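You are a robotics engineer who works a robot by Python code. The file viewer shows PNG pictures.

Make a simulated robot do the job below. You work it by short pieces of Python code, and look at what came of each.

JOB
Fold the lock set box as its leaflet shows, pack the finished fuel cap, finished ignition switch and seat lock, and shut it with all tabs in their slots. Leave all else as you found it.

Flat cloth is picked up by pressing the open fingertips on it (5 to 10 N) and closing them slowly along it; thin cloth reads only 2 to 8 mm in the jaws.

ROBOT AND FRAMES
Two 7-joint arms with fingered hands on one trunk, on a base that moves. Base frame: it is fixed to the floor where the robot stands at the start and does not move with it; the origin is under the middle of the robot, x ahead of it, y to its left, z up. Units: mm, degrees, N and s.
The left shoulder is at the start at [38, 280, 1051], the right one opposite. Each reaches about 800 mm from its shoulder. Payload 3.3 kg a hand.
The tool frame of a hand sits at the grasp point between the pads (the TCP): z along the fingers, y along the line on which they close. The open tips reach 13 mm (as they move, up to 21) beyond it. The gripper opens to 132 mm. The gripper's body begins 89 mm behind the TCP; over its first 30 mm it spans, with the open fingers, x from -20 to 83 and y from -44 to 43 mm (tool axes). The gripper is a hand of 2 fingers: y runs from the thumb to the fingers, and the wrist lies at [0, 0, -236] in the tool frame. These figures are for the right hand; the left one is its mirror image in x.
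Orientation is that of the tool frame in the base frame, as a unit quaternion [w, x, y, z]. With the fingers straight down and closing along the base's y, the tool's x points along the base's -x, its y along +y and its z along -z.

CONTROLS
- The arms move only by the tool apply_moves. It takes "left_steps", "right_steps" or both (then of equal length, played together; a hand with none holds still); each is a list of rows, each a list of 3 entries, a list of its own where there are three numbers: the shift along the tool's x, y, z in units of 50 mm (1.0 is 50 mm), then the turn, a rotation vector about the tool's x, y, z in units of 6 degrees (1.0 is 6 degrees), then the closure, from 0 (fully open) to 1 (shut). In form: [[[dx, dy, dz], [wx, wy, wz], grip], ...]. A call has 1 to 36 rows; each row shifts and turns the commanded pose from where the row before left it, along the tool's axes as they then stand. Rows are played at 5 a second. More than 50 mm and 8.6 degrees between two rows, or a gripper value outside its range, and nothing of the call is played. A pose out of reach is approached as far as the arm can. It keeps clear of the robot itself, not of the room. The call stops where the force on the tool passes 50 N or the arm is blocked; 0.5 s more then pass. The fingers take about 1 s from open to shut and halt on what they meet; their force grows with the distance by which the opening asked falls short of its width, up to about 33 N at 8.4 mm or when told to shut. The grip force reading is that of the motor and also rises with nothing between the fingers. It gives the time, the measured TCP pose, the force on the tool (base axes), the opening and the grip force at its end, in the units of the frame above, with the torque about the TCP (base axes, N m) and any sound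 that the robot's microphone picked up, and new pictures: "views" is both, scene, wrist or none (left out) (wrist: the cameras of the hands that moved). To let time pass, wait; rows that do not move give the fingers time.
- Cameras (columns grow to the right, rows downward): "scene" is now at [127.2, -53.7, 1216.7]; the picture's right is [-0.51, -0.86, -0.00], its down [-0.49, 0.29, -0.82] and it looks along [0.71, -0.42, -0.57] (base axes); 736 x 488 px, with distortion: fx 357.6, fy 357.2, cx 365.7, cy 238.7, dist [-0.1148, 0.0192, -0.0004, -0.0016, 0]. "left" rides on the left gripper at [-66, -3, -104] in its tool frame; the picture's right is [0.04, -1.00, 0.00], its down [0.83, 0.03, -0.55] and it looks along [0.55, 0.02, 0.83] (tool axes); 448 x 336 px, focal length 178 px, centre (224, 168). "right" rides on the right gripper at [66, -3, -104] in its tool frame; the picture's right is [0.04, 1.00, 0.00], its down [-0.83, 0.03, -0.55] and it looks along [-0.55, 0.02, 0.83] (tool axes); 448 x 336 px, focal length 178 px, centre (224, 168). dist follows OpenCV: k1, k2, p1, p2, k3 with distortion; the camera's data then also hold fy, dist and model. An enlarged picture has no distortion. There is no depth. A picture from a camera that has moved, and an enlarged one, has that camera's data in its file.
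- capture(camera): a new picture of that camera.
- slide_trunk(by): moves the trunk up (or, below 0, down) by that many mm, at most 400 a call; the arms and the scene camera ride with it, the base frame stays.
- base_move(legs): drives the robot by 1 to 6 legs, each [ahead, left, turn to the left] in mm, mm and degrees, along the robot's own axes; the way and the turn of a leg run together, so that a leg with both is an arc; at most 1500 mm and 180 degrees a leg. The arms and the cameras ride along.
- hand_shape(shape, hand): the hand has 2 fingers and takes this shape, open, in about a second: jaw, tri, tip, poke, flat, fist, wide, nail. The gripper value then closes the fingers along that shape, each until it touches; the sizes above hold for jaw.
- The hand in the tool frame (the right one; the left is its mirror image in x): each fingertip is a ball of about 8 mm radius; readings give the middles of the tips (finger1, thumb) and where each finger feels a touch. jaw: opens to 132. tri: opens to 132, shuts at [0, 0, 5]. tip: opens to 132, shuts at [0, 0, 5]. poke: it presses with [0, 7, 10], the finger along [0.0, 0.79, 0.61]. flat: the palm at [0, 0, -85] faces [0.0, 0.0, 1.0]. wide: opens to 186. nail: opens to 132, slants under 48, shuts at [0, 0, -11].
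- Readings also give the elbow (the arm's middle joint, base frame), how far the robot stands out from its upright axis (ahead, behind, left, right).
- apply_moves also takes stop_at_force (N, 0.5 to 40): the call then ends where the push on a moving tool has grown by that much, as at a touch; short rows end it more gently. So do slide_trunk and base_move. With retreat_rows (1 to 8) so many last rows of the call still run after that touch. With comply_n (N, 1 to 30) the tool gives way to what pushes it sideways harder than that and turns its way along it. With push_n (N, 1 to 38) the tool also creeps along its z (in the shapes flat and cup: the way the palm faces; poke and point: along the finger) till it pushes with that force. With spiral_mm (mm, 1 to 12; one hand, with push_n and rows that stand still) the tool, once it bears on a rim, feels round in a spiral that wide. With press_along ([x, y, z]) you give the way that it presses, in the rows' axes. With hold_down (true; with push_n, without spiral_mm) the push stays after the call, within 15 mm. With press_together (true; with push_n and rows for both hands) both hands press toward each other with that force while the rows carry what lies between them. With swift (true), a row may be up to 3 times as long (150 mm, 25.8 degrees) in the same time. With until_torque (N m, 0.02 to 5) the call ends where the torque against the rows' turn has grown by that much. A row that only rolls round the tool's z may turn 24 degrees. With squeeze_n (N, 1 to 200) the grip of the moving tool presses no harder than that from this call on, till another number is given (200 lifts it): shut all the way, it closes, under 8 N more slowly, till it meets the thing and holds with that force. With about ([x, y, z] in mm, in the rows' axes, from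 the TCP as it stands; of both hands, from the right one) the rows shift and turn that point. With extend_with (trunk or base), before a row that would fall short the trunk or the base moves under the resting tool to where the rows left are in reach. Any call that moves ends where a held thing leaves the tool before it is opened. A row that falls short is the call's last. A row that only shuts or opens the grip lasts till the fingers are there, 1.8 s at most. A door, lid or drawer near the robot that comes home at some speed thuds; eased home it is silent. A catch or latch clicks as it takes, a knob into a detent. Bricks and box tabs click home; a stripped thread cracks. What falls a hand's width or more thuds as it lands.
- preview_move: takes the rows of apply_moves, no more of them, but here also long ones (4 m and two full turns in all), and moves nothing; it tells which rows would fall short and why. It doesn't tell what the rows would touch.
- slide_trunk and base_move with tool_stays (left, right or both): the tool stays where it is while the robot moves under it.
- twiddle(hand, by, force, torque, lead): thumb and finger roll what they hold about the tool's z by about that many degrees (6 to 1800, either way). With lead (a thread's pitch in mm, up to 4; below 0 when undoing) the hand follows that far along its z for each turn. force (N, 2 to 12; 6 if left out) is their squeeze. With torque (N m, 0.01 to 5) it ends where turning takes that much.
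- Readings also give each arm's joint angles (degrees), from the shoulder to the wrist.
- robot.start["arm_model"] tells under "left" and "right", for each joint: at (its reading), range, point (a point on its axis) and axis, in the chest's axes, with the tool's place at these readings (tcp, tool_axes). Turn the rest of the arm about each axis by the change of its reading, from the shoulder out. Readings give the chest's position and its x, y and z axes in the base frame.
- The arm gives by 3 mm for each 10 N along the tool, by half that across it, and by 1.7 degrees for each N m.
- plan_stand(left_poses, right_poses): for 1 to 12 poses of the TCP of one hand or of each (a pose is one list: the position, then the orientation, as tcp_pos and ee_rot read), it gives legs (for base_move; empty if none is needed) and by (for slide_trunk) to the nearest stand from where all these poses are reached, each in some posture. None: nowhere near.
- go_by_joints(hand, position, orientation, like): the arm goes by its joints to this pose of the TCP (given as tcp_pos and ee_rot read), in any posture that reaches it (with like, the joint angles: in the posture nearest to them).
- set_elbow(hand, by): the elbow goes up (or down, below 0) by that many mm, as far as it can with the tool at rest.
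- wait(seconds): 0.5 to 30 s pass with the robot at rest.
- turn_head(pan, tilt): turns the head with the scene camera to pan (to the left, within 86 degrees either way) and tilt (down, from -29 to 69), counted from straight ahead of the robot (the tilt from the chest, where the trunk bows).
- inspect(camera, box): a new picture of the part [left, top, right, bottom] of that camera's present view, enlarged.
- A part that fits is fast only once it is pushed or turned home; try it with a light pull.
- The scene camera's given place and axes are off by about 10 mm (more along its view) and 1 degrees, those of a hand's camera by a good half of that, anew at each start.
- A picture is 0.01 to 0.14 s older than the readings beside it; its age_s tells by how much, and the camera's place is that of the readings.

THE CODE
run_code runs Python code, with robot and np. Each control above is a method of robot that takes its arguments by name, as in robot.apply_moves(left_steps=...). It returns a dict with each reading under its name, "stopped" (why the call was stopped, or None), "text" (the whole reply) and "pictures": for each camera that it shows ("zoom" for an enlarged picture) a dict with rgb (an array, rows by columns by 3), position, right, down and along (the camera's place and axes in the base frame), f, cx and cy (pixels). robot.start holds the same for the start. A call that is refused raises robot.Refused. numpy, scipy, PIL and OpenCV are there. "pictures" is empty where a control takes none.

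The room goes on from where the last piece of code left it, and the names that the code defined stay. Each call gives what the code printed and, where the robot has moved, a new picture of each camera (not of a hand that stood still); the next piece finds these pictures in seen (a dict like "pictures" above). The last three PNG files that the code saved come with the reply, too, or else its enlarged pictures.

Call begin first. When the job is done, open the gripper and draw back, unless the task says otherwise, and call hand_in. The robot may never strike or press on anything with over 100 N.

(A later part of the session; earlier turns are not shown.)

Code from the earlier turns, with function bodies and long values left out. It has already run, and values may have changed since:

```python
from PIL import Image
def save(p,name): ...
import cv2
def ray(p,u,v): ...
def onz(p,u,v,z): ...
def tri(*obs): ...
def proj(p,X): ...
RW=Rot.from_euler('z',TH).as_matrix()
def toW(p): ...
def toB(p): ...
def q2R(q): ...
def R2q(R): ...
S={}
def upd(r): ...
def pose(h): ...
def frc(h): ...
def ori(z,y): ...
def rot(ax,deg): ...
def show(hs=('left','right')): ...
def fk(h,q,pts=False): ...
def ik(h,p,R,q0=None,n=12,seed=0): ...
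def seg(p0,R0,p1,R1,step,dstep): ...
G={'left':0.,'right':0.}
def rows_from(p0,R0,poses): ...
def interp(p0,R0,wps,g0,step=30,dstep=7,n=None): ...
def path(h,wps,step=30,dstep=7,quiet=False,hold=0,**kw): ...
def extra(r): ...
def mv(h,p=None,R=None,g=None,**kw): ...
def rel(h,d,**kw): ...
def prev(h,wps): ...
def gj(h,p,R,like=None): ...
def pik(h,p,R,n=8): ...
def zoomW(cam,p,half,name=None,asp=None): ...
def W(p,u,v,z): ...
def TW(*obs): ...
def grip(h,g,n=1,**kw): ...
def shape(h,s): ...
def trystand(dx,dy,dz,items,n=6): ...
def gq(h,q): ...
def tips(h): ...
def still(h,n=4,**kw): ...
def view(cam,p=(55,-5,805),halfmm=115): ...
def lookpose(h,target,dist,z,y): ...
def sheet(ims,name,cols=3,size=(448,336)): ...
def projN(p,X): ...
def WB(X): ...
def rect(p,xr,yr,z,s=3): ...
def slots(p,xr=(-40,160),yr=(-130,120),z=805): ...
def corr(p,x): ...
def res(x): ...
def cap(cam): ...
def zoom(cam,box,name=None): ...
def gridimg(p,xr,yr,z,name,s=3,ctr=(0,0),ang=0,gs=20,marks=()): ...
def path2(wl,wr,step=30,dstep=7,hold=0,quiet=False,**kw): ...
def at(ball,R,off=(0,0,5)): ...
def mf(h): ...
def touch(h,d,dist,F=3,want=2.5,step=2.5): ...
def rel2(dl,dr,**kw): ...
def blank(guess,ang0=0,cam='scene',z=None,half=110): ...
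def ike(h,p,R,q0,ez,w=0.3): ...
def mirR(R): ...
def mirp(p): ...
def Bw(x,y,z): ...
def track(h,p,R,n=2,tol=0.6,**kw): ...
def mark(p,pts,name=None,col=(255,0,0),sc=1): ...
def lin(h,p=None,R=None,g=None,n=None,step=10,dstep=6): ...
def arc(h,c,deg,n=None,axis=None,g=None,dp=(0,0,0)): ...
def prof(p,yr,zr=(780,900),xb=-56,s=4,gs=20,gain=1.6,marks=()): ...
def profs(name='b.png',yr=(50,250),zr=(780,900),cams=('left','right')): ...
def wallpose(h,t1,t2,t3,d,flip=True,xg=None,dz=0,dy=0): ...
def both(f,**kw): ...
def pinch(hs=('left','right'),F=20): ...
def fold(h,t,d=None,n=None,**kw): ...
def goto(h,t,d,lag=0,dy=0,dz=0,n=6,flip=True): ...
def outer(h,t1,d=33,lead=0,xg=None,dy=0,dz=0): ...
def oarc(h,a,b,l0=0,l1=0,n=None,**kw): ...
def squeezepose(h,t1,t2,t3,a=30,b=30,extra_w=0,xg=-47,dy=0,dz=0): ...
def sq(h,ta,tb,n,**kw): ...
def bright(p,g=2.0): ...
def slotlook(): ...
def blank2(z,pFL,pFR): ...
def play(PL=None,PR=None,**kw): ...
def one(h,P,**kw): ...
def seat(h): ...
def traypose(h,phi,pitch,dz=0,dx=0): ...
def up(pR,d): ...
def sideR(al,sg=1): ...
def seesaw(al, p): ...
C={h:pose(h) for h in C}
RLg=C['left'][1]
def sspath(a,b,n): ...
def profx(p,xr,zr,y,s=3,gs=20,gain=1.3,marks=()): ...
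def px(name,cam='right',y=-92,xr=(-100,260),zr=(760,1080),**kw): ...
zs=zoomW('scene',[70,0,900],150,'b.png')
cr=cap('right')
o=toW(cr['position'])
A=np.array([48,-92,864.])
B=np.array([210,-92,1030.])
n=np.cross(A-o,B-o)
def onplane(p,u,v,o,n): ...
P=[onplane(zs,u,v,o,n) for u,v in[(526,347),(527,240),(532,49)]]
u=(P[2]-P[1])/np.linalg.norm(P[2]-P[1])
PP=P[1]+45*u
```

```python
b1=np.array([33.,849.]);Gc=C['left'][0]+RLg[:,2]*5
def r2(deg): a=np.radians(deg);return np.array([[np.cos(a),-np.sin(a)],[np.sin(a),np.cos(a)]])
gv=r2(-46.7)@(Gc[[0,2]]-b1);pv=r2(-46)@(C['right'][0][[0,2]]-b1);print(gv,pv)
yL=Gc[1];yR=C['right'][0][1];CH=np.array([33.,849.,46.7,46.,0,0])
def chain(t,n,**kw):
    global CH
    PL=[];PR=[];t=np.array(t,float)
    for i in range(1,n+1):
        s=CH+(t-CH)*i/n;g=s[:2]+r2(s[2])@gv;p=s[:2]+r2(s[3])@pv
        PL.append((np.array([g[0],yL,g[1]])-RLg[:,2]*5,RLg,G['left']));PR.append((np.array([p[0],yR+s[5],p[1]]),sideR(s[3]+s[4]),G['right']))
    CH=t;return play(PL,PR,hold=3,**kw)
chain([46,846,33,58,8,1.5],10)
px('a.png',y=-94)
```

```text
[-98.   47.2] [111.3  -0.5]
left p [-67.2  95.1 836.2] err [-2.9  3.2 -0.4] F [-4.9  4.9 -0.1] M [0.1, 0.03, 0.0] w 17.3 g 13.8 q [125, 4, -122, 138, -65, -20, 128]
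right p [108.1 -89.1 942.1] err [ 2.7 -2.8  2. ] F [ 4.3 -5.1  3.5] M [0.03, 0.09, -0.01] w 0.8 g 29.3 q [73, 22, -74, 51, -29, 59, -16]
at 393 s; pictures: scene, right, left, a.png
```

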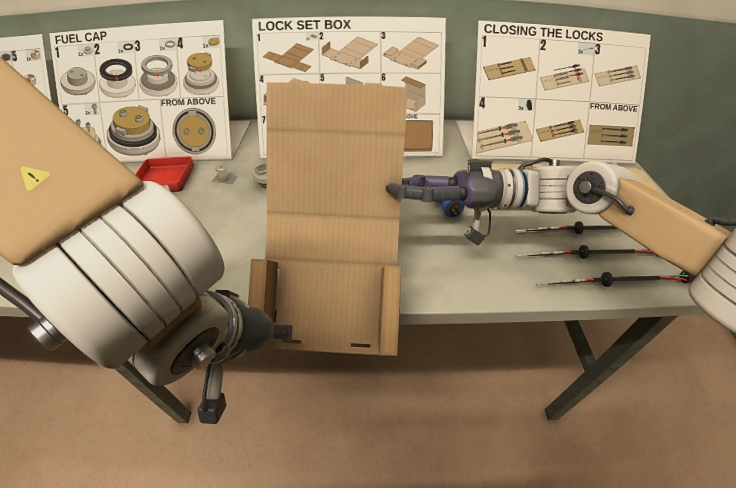

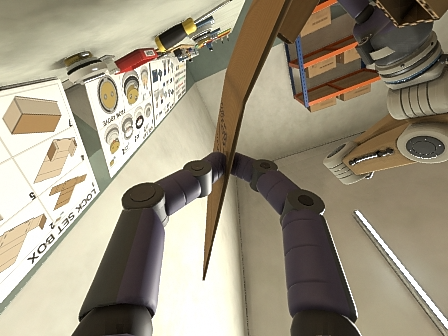

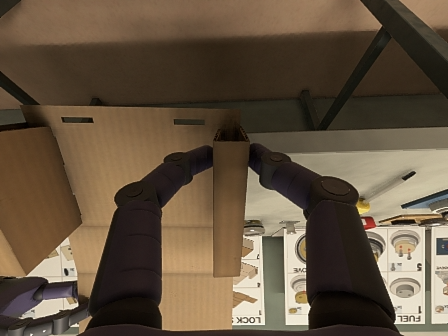

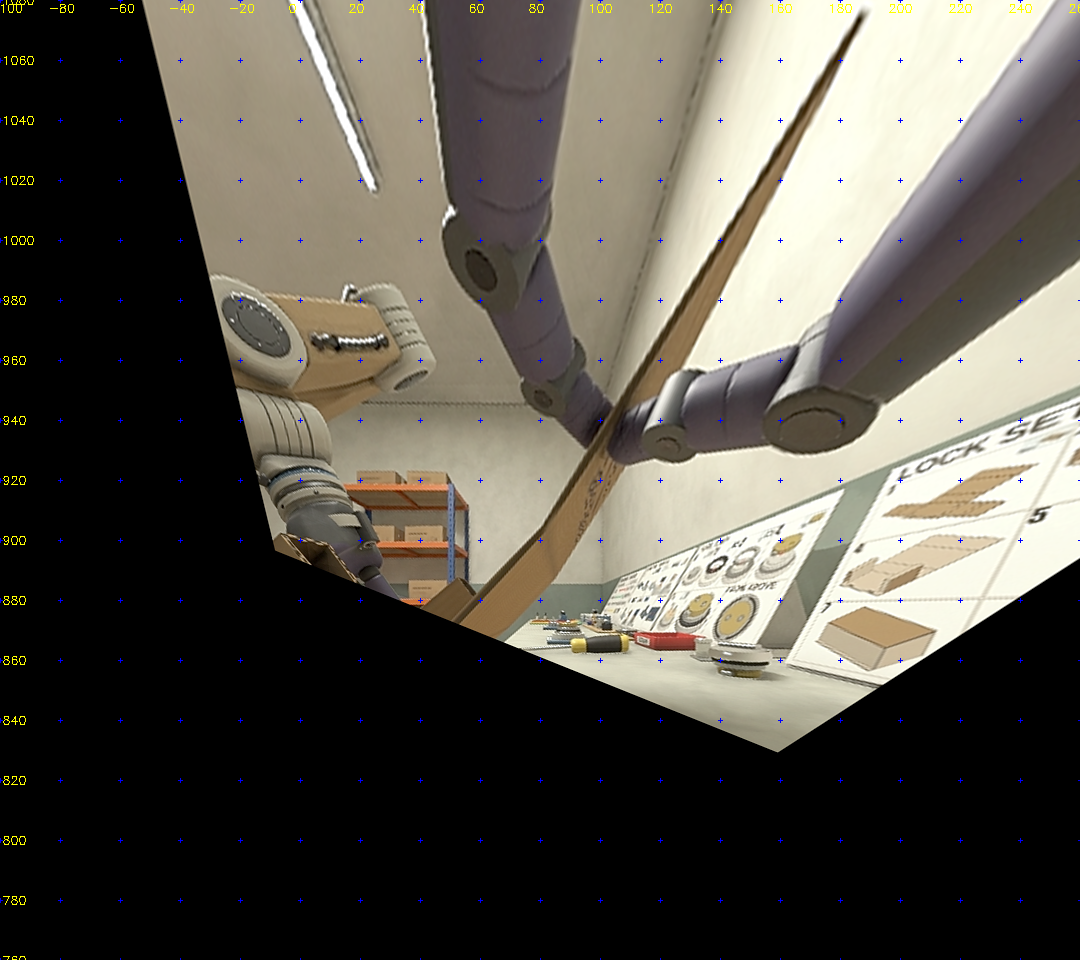

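```python
chain([55,832,22,66,-8,4],10)
px('a.png',y=-94)
```

```text
left p [-59.6  96.7 841.9] err [-3.7  4.8 -1.6] F [-7.3  8.3  0.4] M [0.06, 0.11, 0.02] w 17.9 g 14.1 q [127, 6, -122, 136, -63, -18, 125]
right p [103.4 -87.6 935.7] err [ 2.7 -3.7  2.2] F [ 7.3 -8.1  4.3] M [-0.0, -0.02, -0.04] w 0.8 g 30.4 q [71, 22, -72, 52, -32, 57, -11]
at 396 s; pictures: scene, right, left, a.png
```

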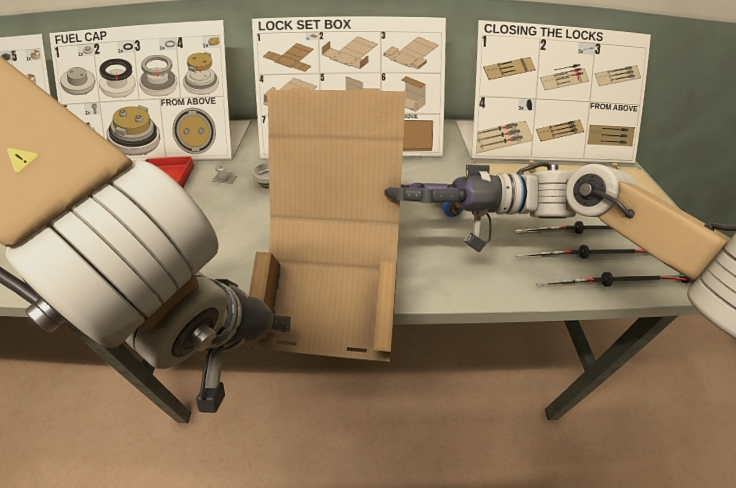

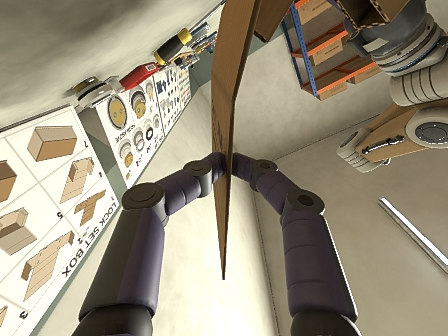

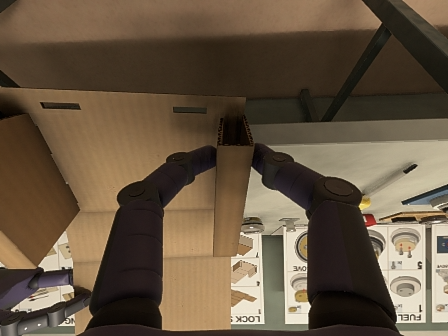

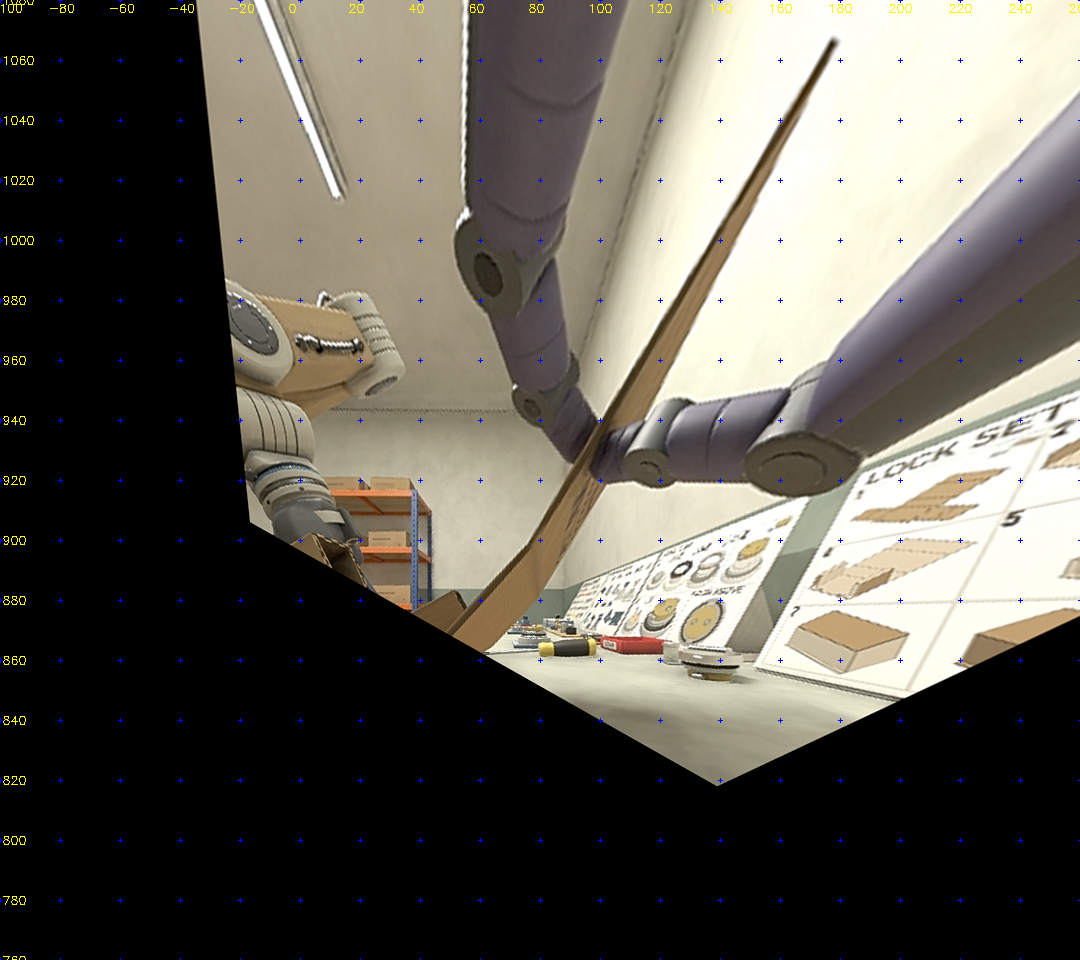

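```python
chain([55,852,22,66,-8,4],8)
px('a.png',y=-94)
```

```text
left p [-58.7  95.6 861.8] err [-2.8  3.7 -1.7] F [-6.5  7.1 -4. ] M [0.06, 0.05, 0.02] w 17.9 g 14.3 q [130, 8, -120, 137, -64, -14, 124]
right p [103.5 -87.  955.2] err [ 2.8 -3.1  1.7] F [ 6.2 -7.1  3.7] M [0.01, 0.01, -0.07] w 0.8 g 30.3 q [72, 24, -70, 55, -33, 55, -10]
at 398 s; pictures: scene, right, left, a.png
```

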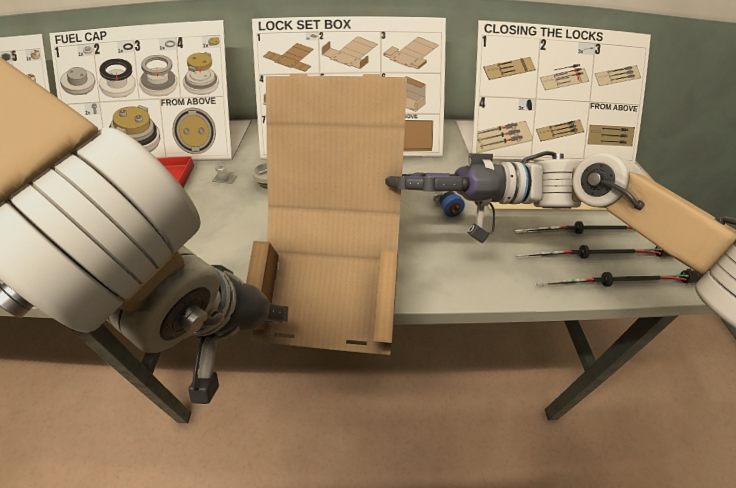

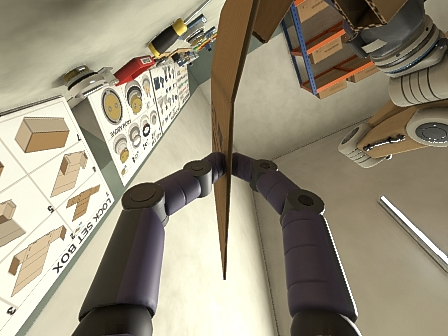

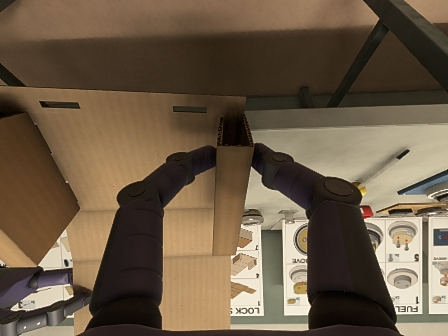

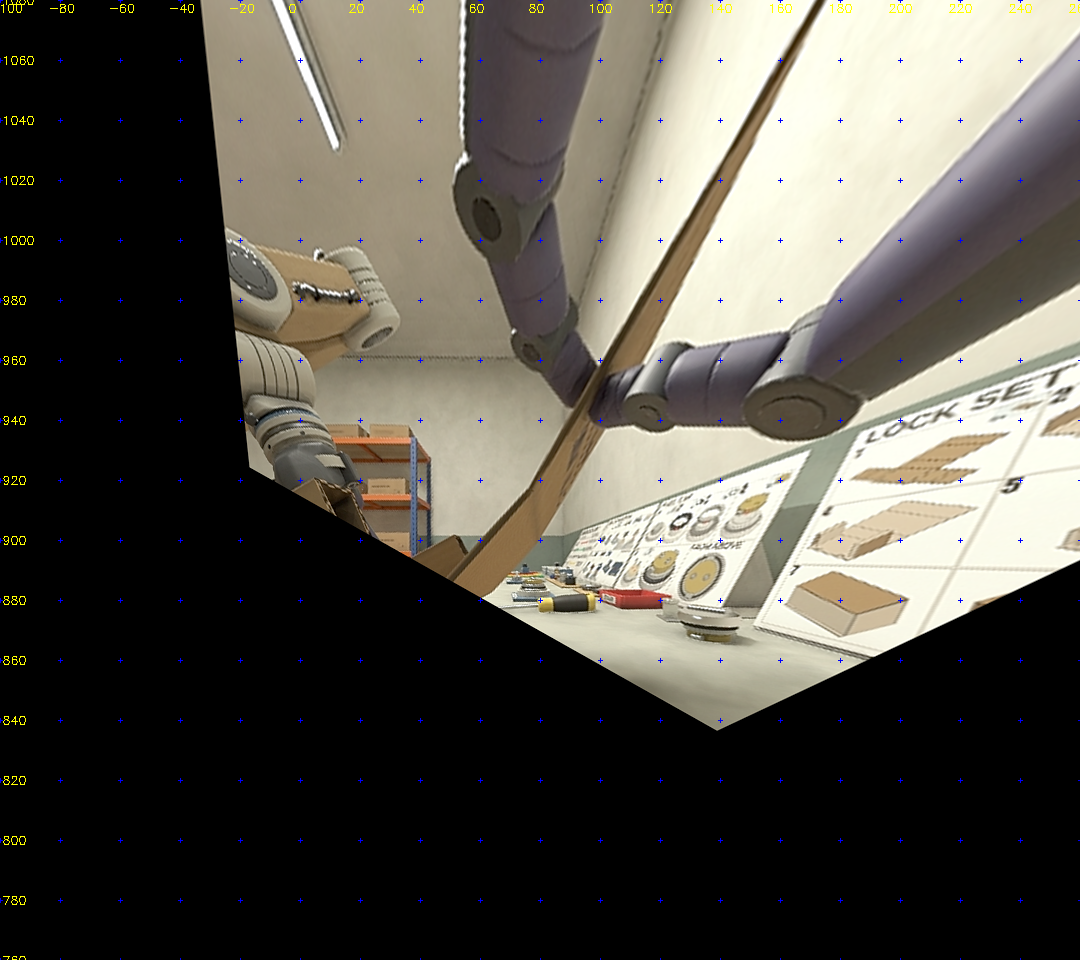

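```python
chain([60,835,12,68,-5,2],10)
px('a.png',y=-94)
```

```text
left p [-52.3  94.7 864.5] err [-4.3  2.7 -0.7] F [-5.6  6.8 -3.5] M [0.1, 0.13, -0.03] w 17.5 g 13.8 q [130, 9, -120, 136, -63, -14, 121]
right p [103.9 -88.7 939.2] err [ 1.7 -2.8  1.2] F [ 6.1 -6.8  3.2] M [0.01, 0.0, -0.03] w 0.8 g 29.8 q [72, 23, -73, 52, -31, 58, -14]
at 401 s; pictures: scene, right, left, a.png
```

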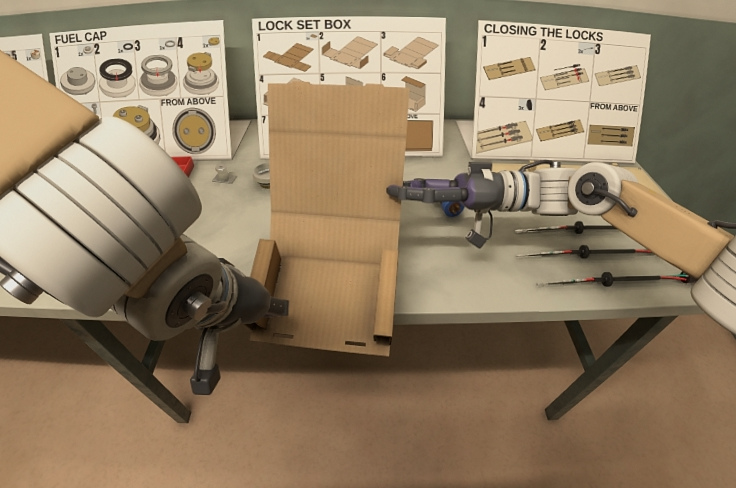

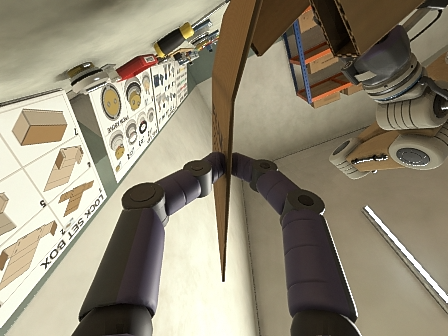

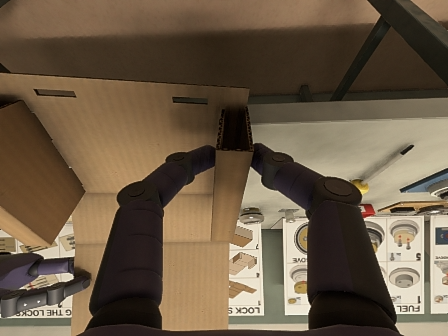

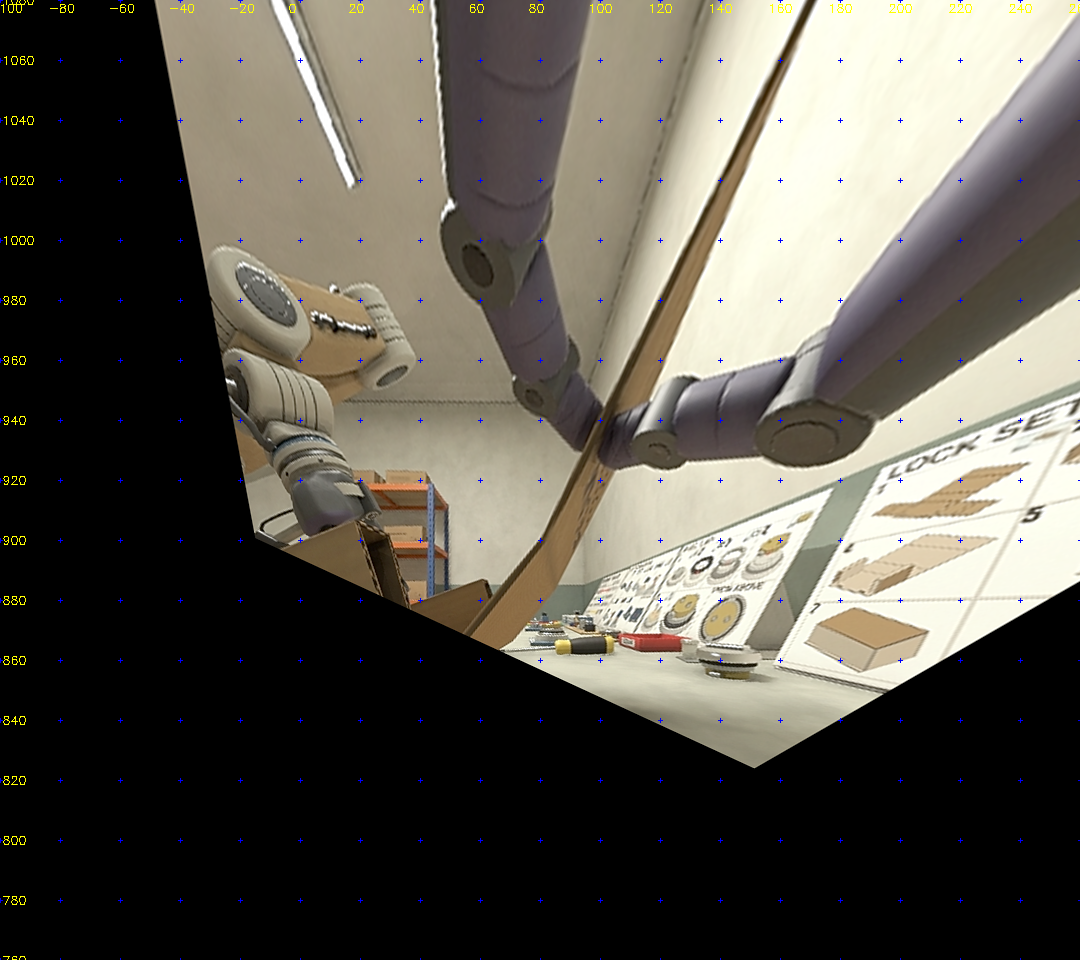

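```python
chain([64,818,0,78,-3,0],12)
px('a.png',y=-94)
```

```text
left p [-38.8  94.3 869.6] err [-2.4  2.4 -0.1] F [-4.4  5.5 -2.7] M [0.09, 0.07, -0.01] w 17.6 g 14.0 q [130, 10, -120, 133, -63, -12, 117]
right p [ 89.1 -89.8 928.1] err [ 1.5 -1.9  1.3] F [ 4.1 -5.3  1.9] M [0.03, -0.0, -0.07] w 0.7 g 30.1 q [69, 26, -74, 60, -26, 55, -24]
at 404 s; pictures: scene, right, left, a.png
```

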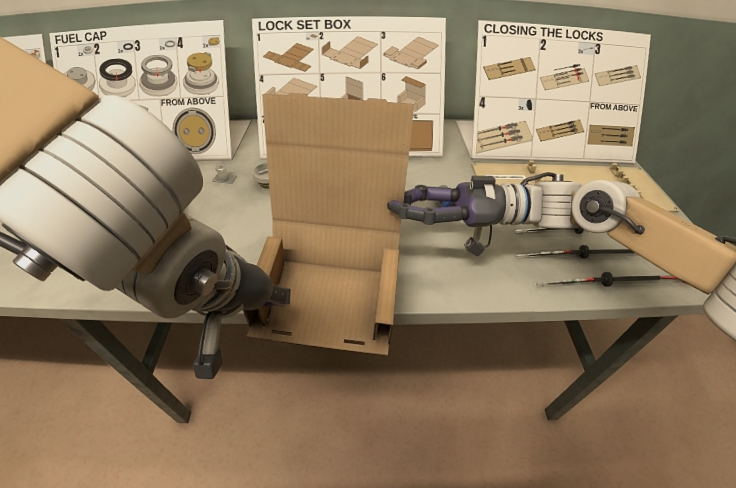

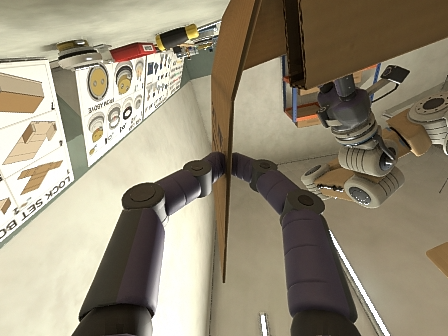

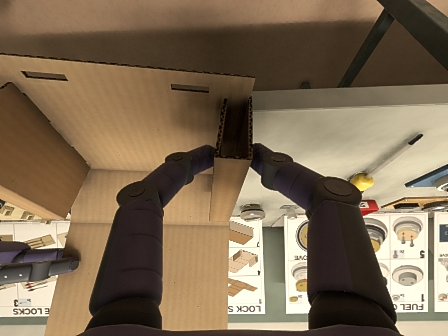

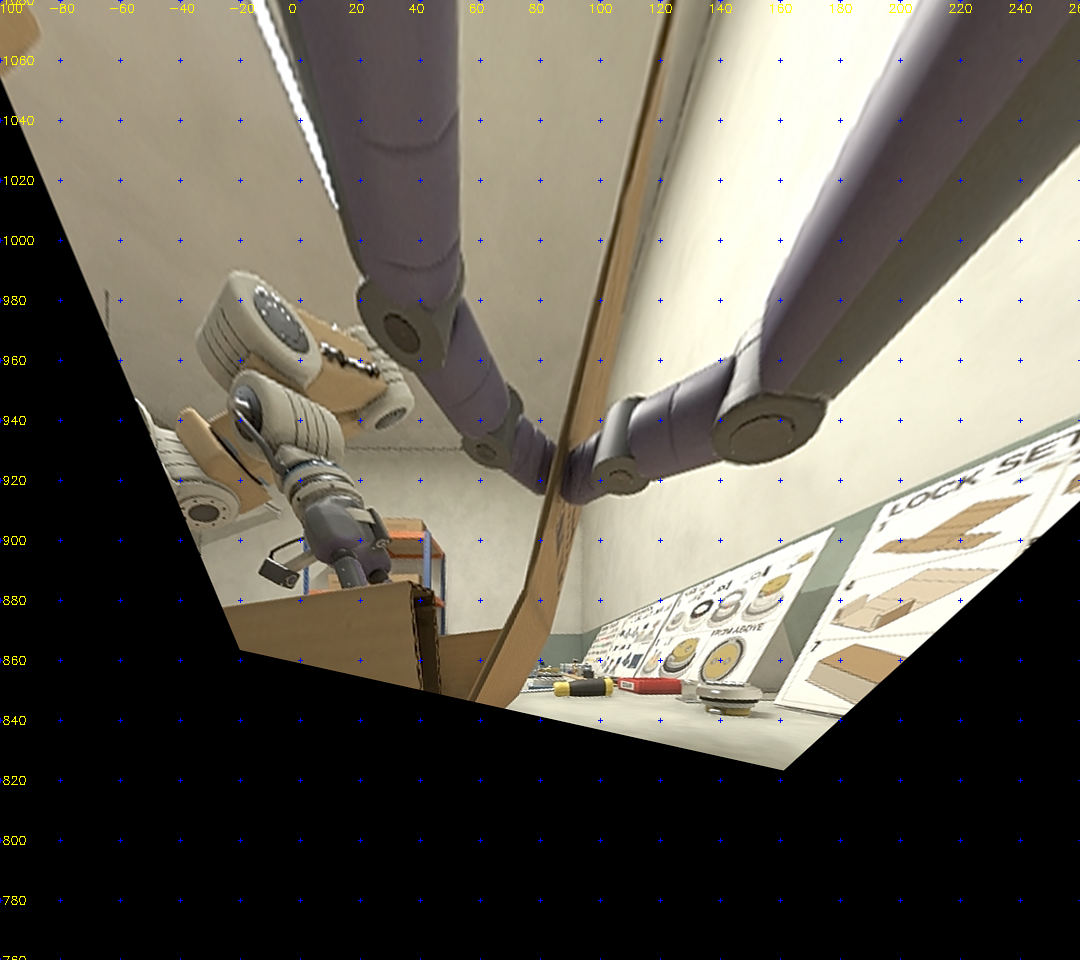

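```python
chain([66,820,0,98,-3,-2],10)
px('a.png',y=-94)
chain([68,820,0,109,-5,-3],6)
px('b.png',y=-94)
```

```text
left p [-36.7  94.1 871.8] err [-2.3  2.1  0.1] F [-2.5  4.2 -2.4] M [0.17, 0.06, -0.07] w 17.9 g 14.3 q [130, 10, -120, 132, -63, -12, 116]
right p [ 51.7 -91.8 932.3] err [ 0.7 -1.9  2. ] F [ 2.5 -4.1  1.9] M [-0.02, 0.02, -0.04] w 0.7 g 29.9 q [66, 34, -75, 76, -19, 47, -38]
left p [-33.2  95.4 871.7] err [-0.8  3.5  0. ] F [-2.   3.7 -2.9] M [0.21, 0.04, -0.11] w 18.3 g 13.5 q [130, 10, -120, 132, -63, -12, 116]
right p [ 33.2 -92.8 927.8] err [ 1.  -1.9  2.4] F [ 1.9 -3.6  1.7] M [0.05, -0.02, -0.11] w 0.7 g 30.2 q [64, 37, -76, 82, -15, 44, -46]
at 408 s; pictures: scene, right, left, a.png, b.png
```

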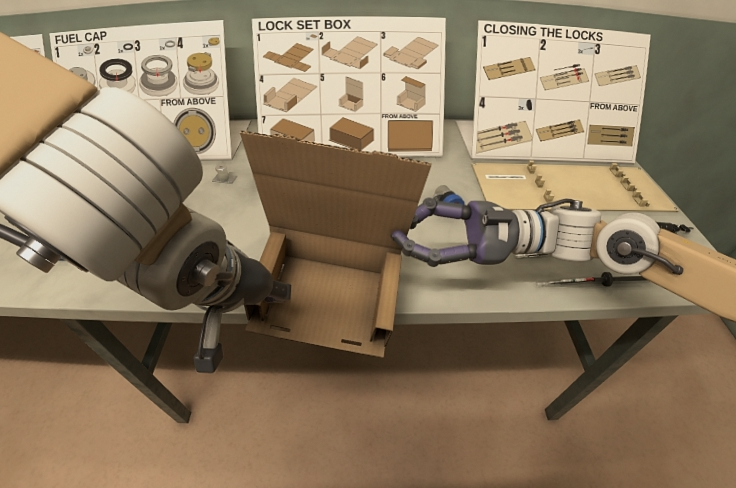

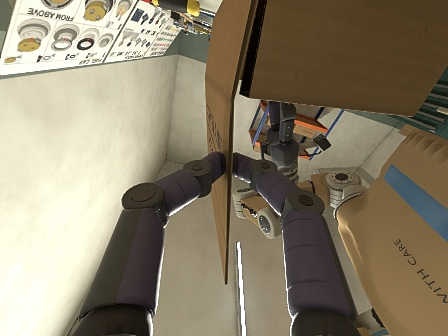

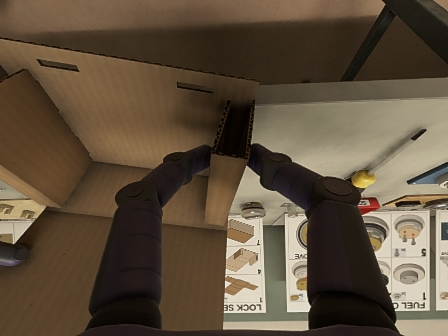

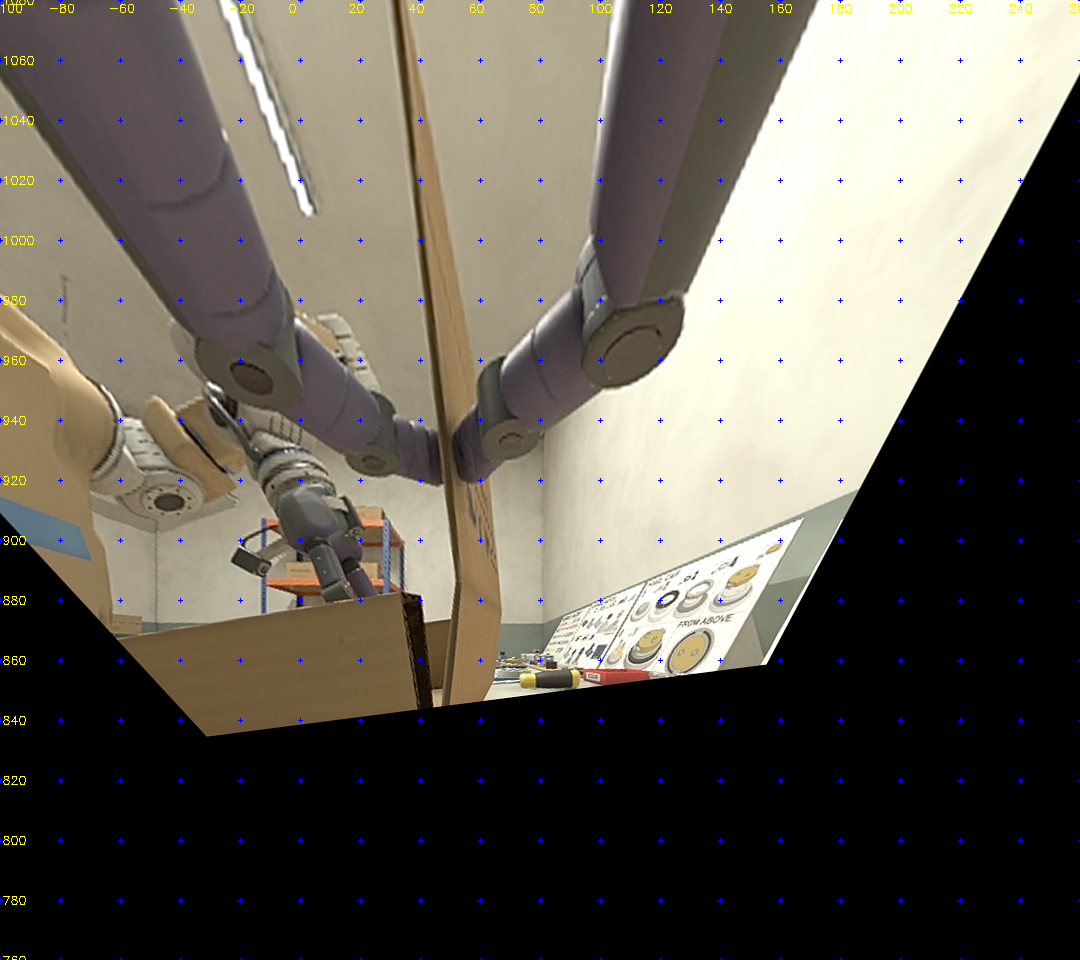

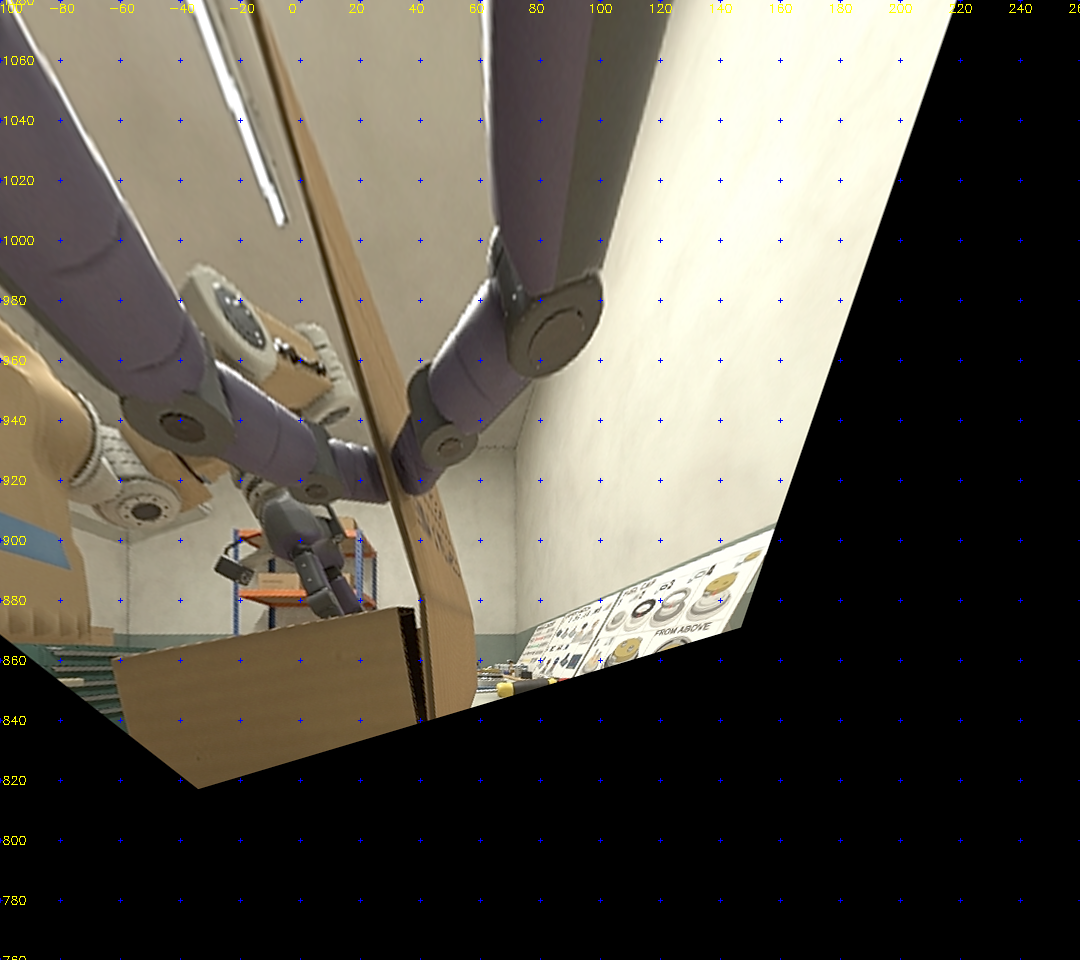

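```python
chain([66,820,0,70,0,0],12)
chain([66,812,0,58,0,0],6)
px('a.png',y=-94)
```

```text
left p [-32.3  93.  871.2] err [ 2.1  1.  -0.5] F [ 1.1 -1.  -0. ] M [0.01, 0.06, 0.08] w 18.0 g 13.9 q [130, 10, -120, 132, -63, -12, 116]
right p [104.  -89.7 925.1] err [-0.5 -1.9  0.7] F [-0.9  0.9 -0.4] M [0.02, -0.0, 0.0] w 0.3 g 30.1 q [71, 22, -75, 50, -28, 60, -21]
left p [-33.5  93.2 864.7] err [0.8 1.3 1. ] F [ 2.1 -2.1  0.3] M [-0.02, 0.0, 0.12] w 18.0 g 13.7 q [129, 10, -122, 132, -62, -13, 116]
right p [126.2 -87.7 905.5] err [ 0.8  0.2 -0.6] F [-2.2  1.6 -0.6] M [0.03, 0.02, -0.02] w 0.2 g 29.7 q [74, 10, -83, 25, -25, 74, -10]
at 413 s; pictures: scene, right, left, a.png
```

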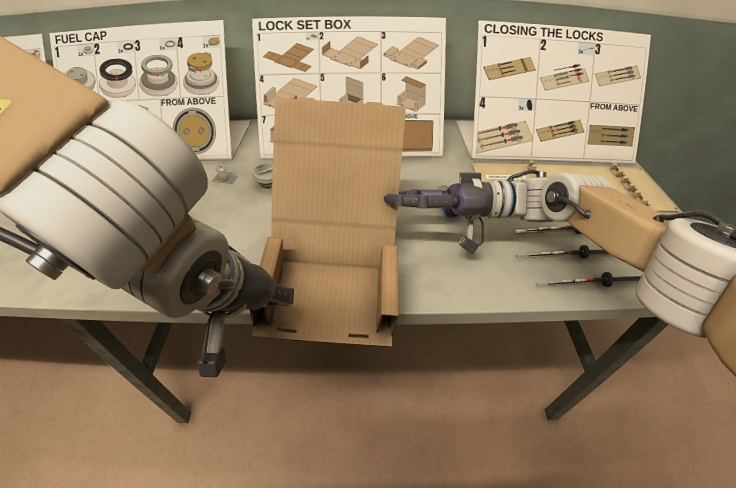

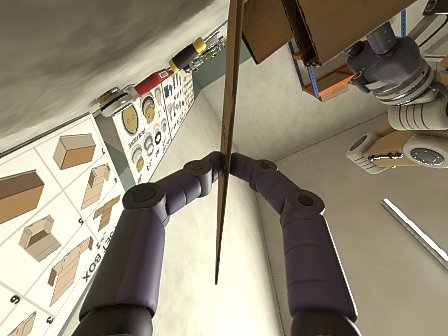

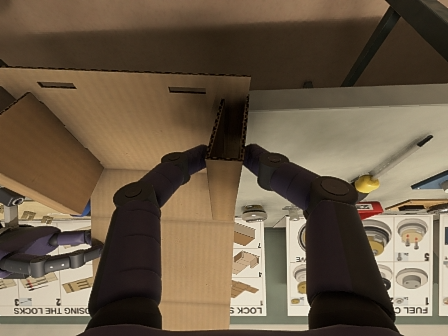

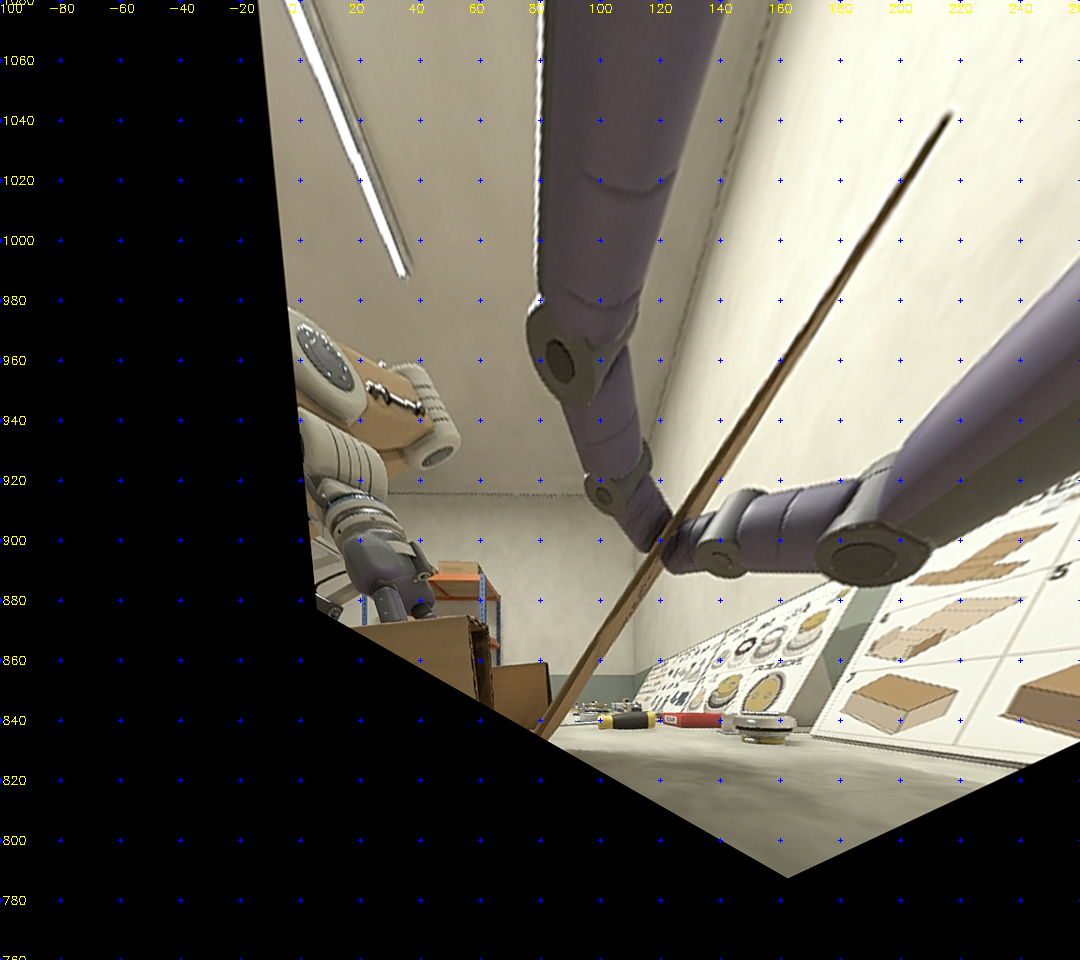

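```python
chain([65,806,0,70,0,0],6)
chain([65,802.5,0,70,0,0],4)
px('a.png',y=-94)
```

```text
left p [-35.5  93.8 857.9] err [-0.1  1.9  0.2] F [-2.2  2.2 -1.6] M [0.08, 0.07, 0.02] w 18.0 g 13.6 q [128, 9, -122, 132, -62, -14, 117]
right p [103.5 -89.5 911.8] err [-0.  -1.6  1.4] F [ 2.  -2.1  0.5] M [-0.01, 0.01, -0.04] w 0.3 g 30.4 q [71, 21, -77, 47, -27, 62, -23]
left p [-35.   93.8 855.1] err [0.4 1.9 0.9] F [-2.1  2.1 -1. ] M [0.1, 0.06, 0.06] w 18.7 g 14.0 q [128, 9, -122, 132, -62, -15, 117]
right p [104.1 -89.1 907.3] err [ 0.6 -1.2  0.4] F [ 1.5 -2.   0.9] M [-0.02, 0.04, -0.07] w 0.3 g 29.7 q [71, 20, -77, 46, -27, 62, -23]
at 417 s; pictures: scene, right, left, a.png
```

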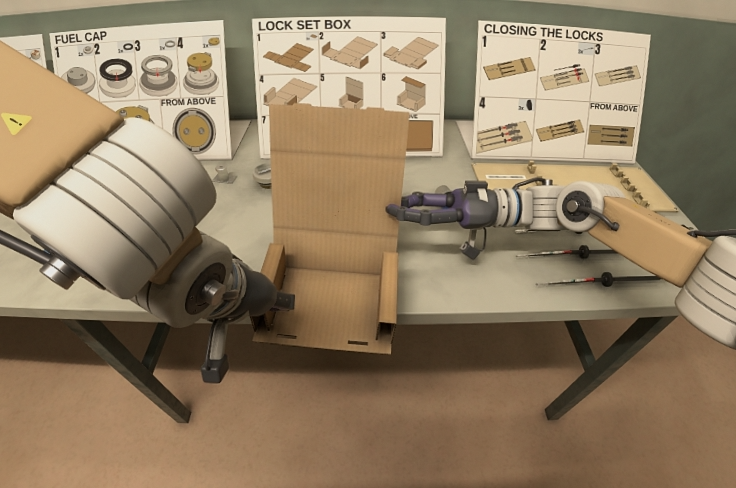

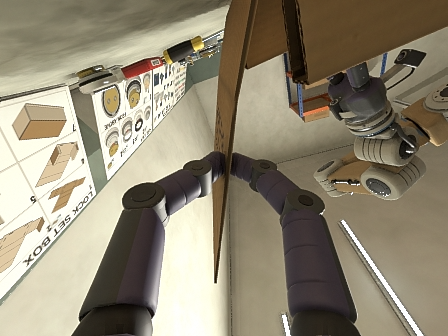

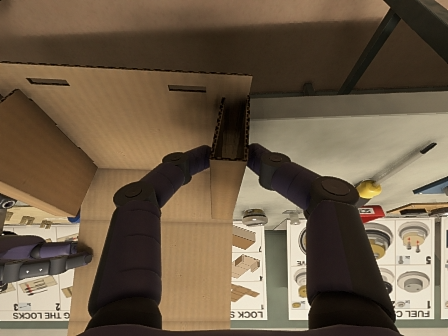

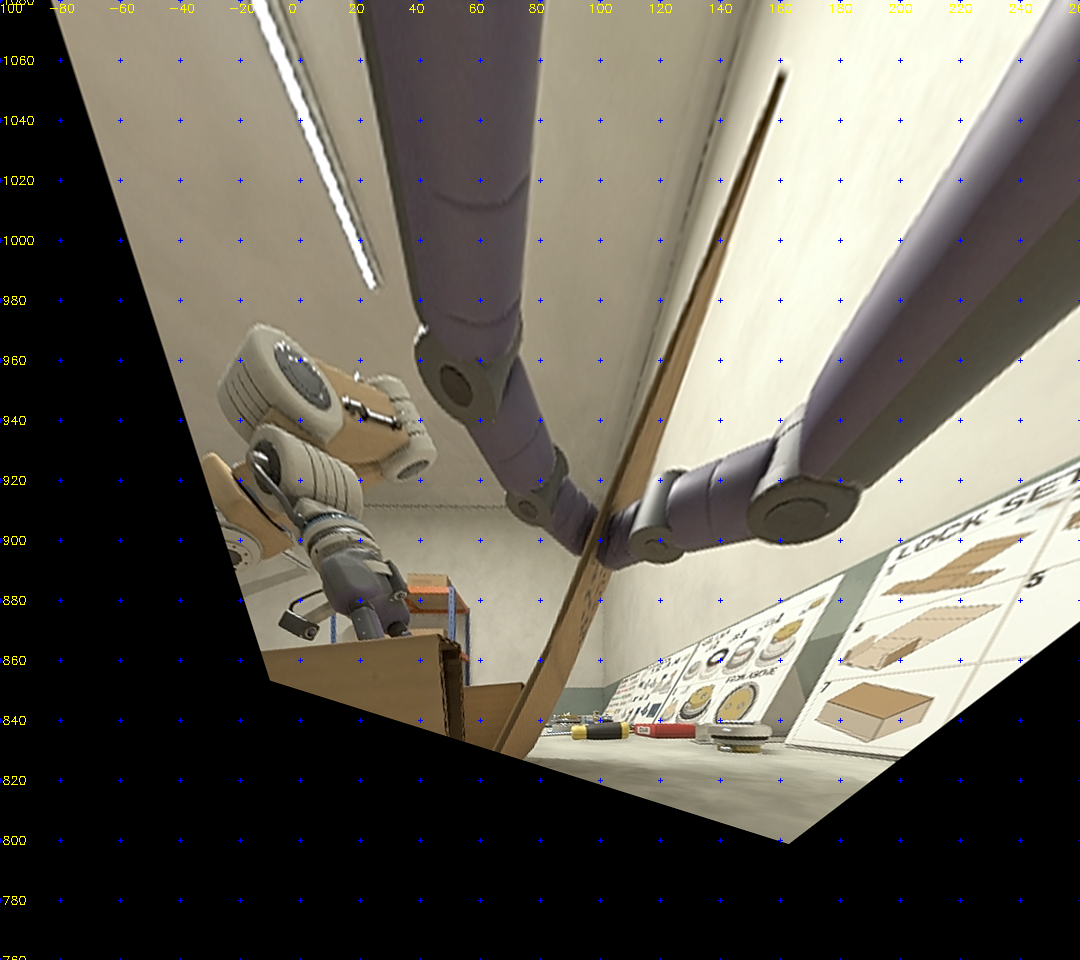

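```python
one('left',lin('left',g=1-45/132,n=1),hold=7)
one('left',lin('left',C['left'][0]+[-15,10,60],step=15),quiet=True)
r=upd(robot.base_move(legs=[[50,0,0]],tool_stays='both'));extra(r);show();print(toW(S['chest position']))
C={h:pose(h) for h in C}
one('left',lin('left',[-30,170,950],step=15),quiet=True)
z=zoomW('scene',[20,5,830],150,'c.png')
px('a.png',y=-94)
```

```text
left p [-34.1  92.9 855.5] err [1.3 1.  1.3] F [-0.3  0.3 -0.1] M [0.03, -0.01, 0.01] w 45.4 g 0.2 q [128, 9, -122, 132, -62, -15, 117]
   > cut short: leg 1
left p [-50.4 102.8 915.8] z [0.47, 0.0, -0.88] y [-0.0, -1.0, -0.0] F [-0.4 -0.6 -0.5] w 45.4 g 0.0 q [141, 12, -114, 144, -63, -4, 126]
right p [102.  -88.1 905.4] z [-0.01, 1.0, -0.0] y [-0.94, -0.01, 0.34] F [-0.1 -0.3  0.9] w 0.3 g 30.3 q [66, 27, -72, 62, -28, 53, -23]
[-380.8  -61.3 1106. ]
at 424 s; pictures: scene, left, c.png, a.png
```

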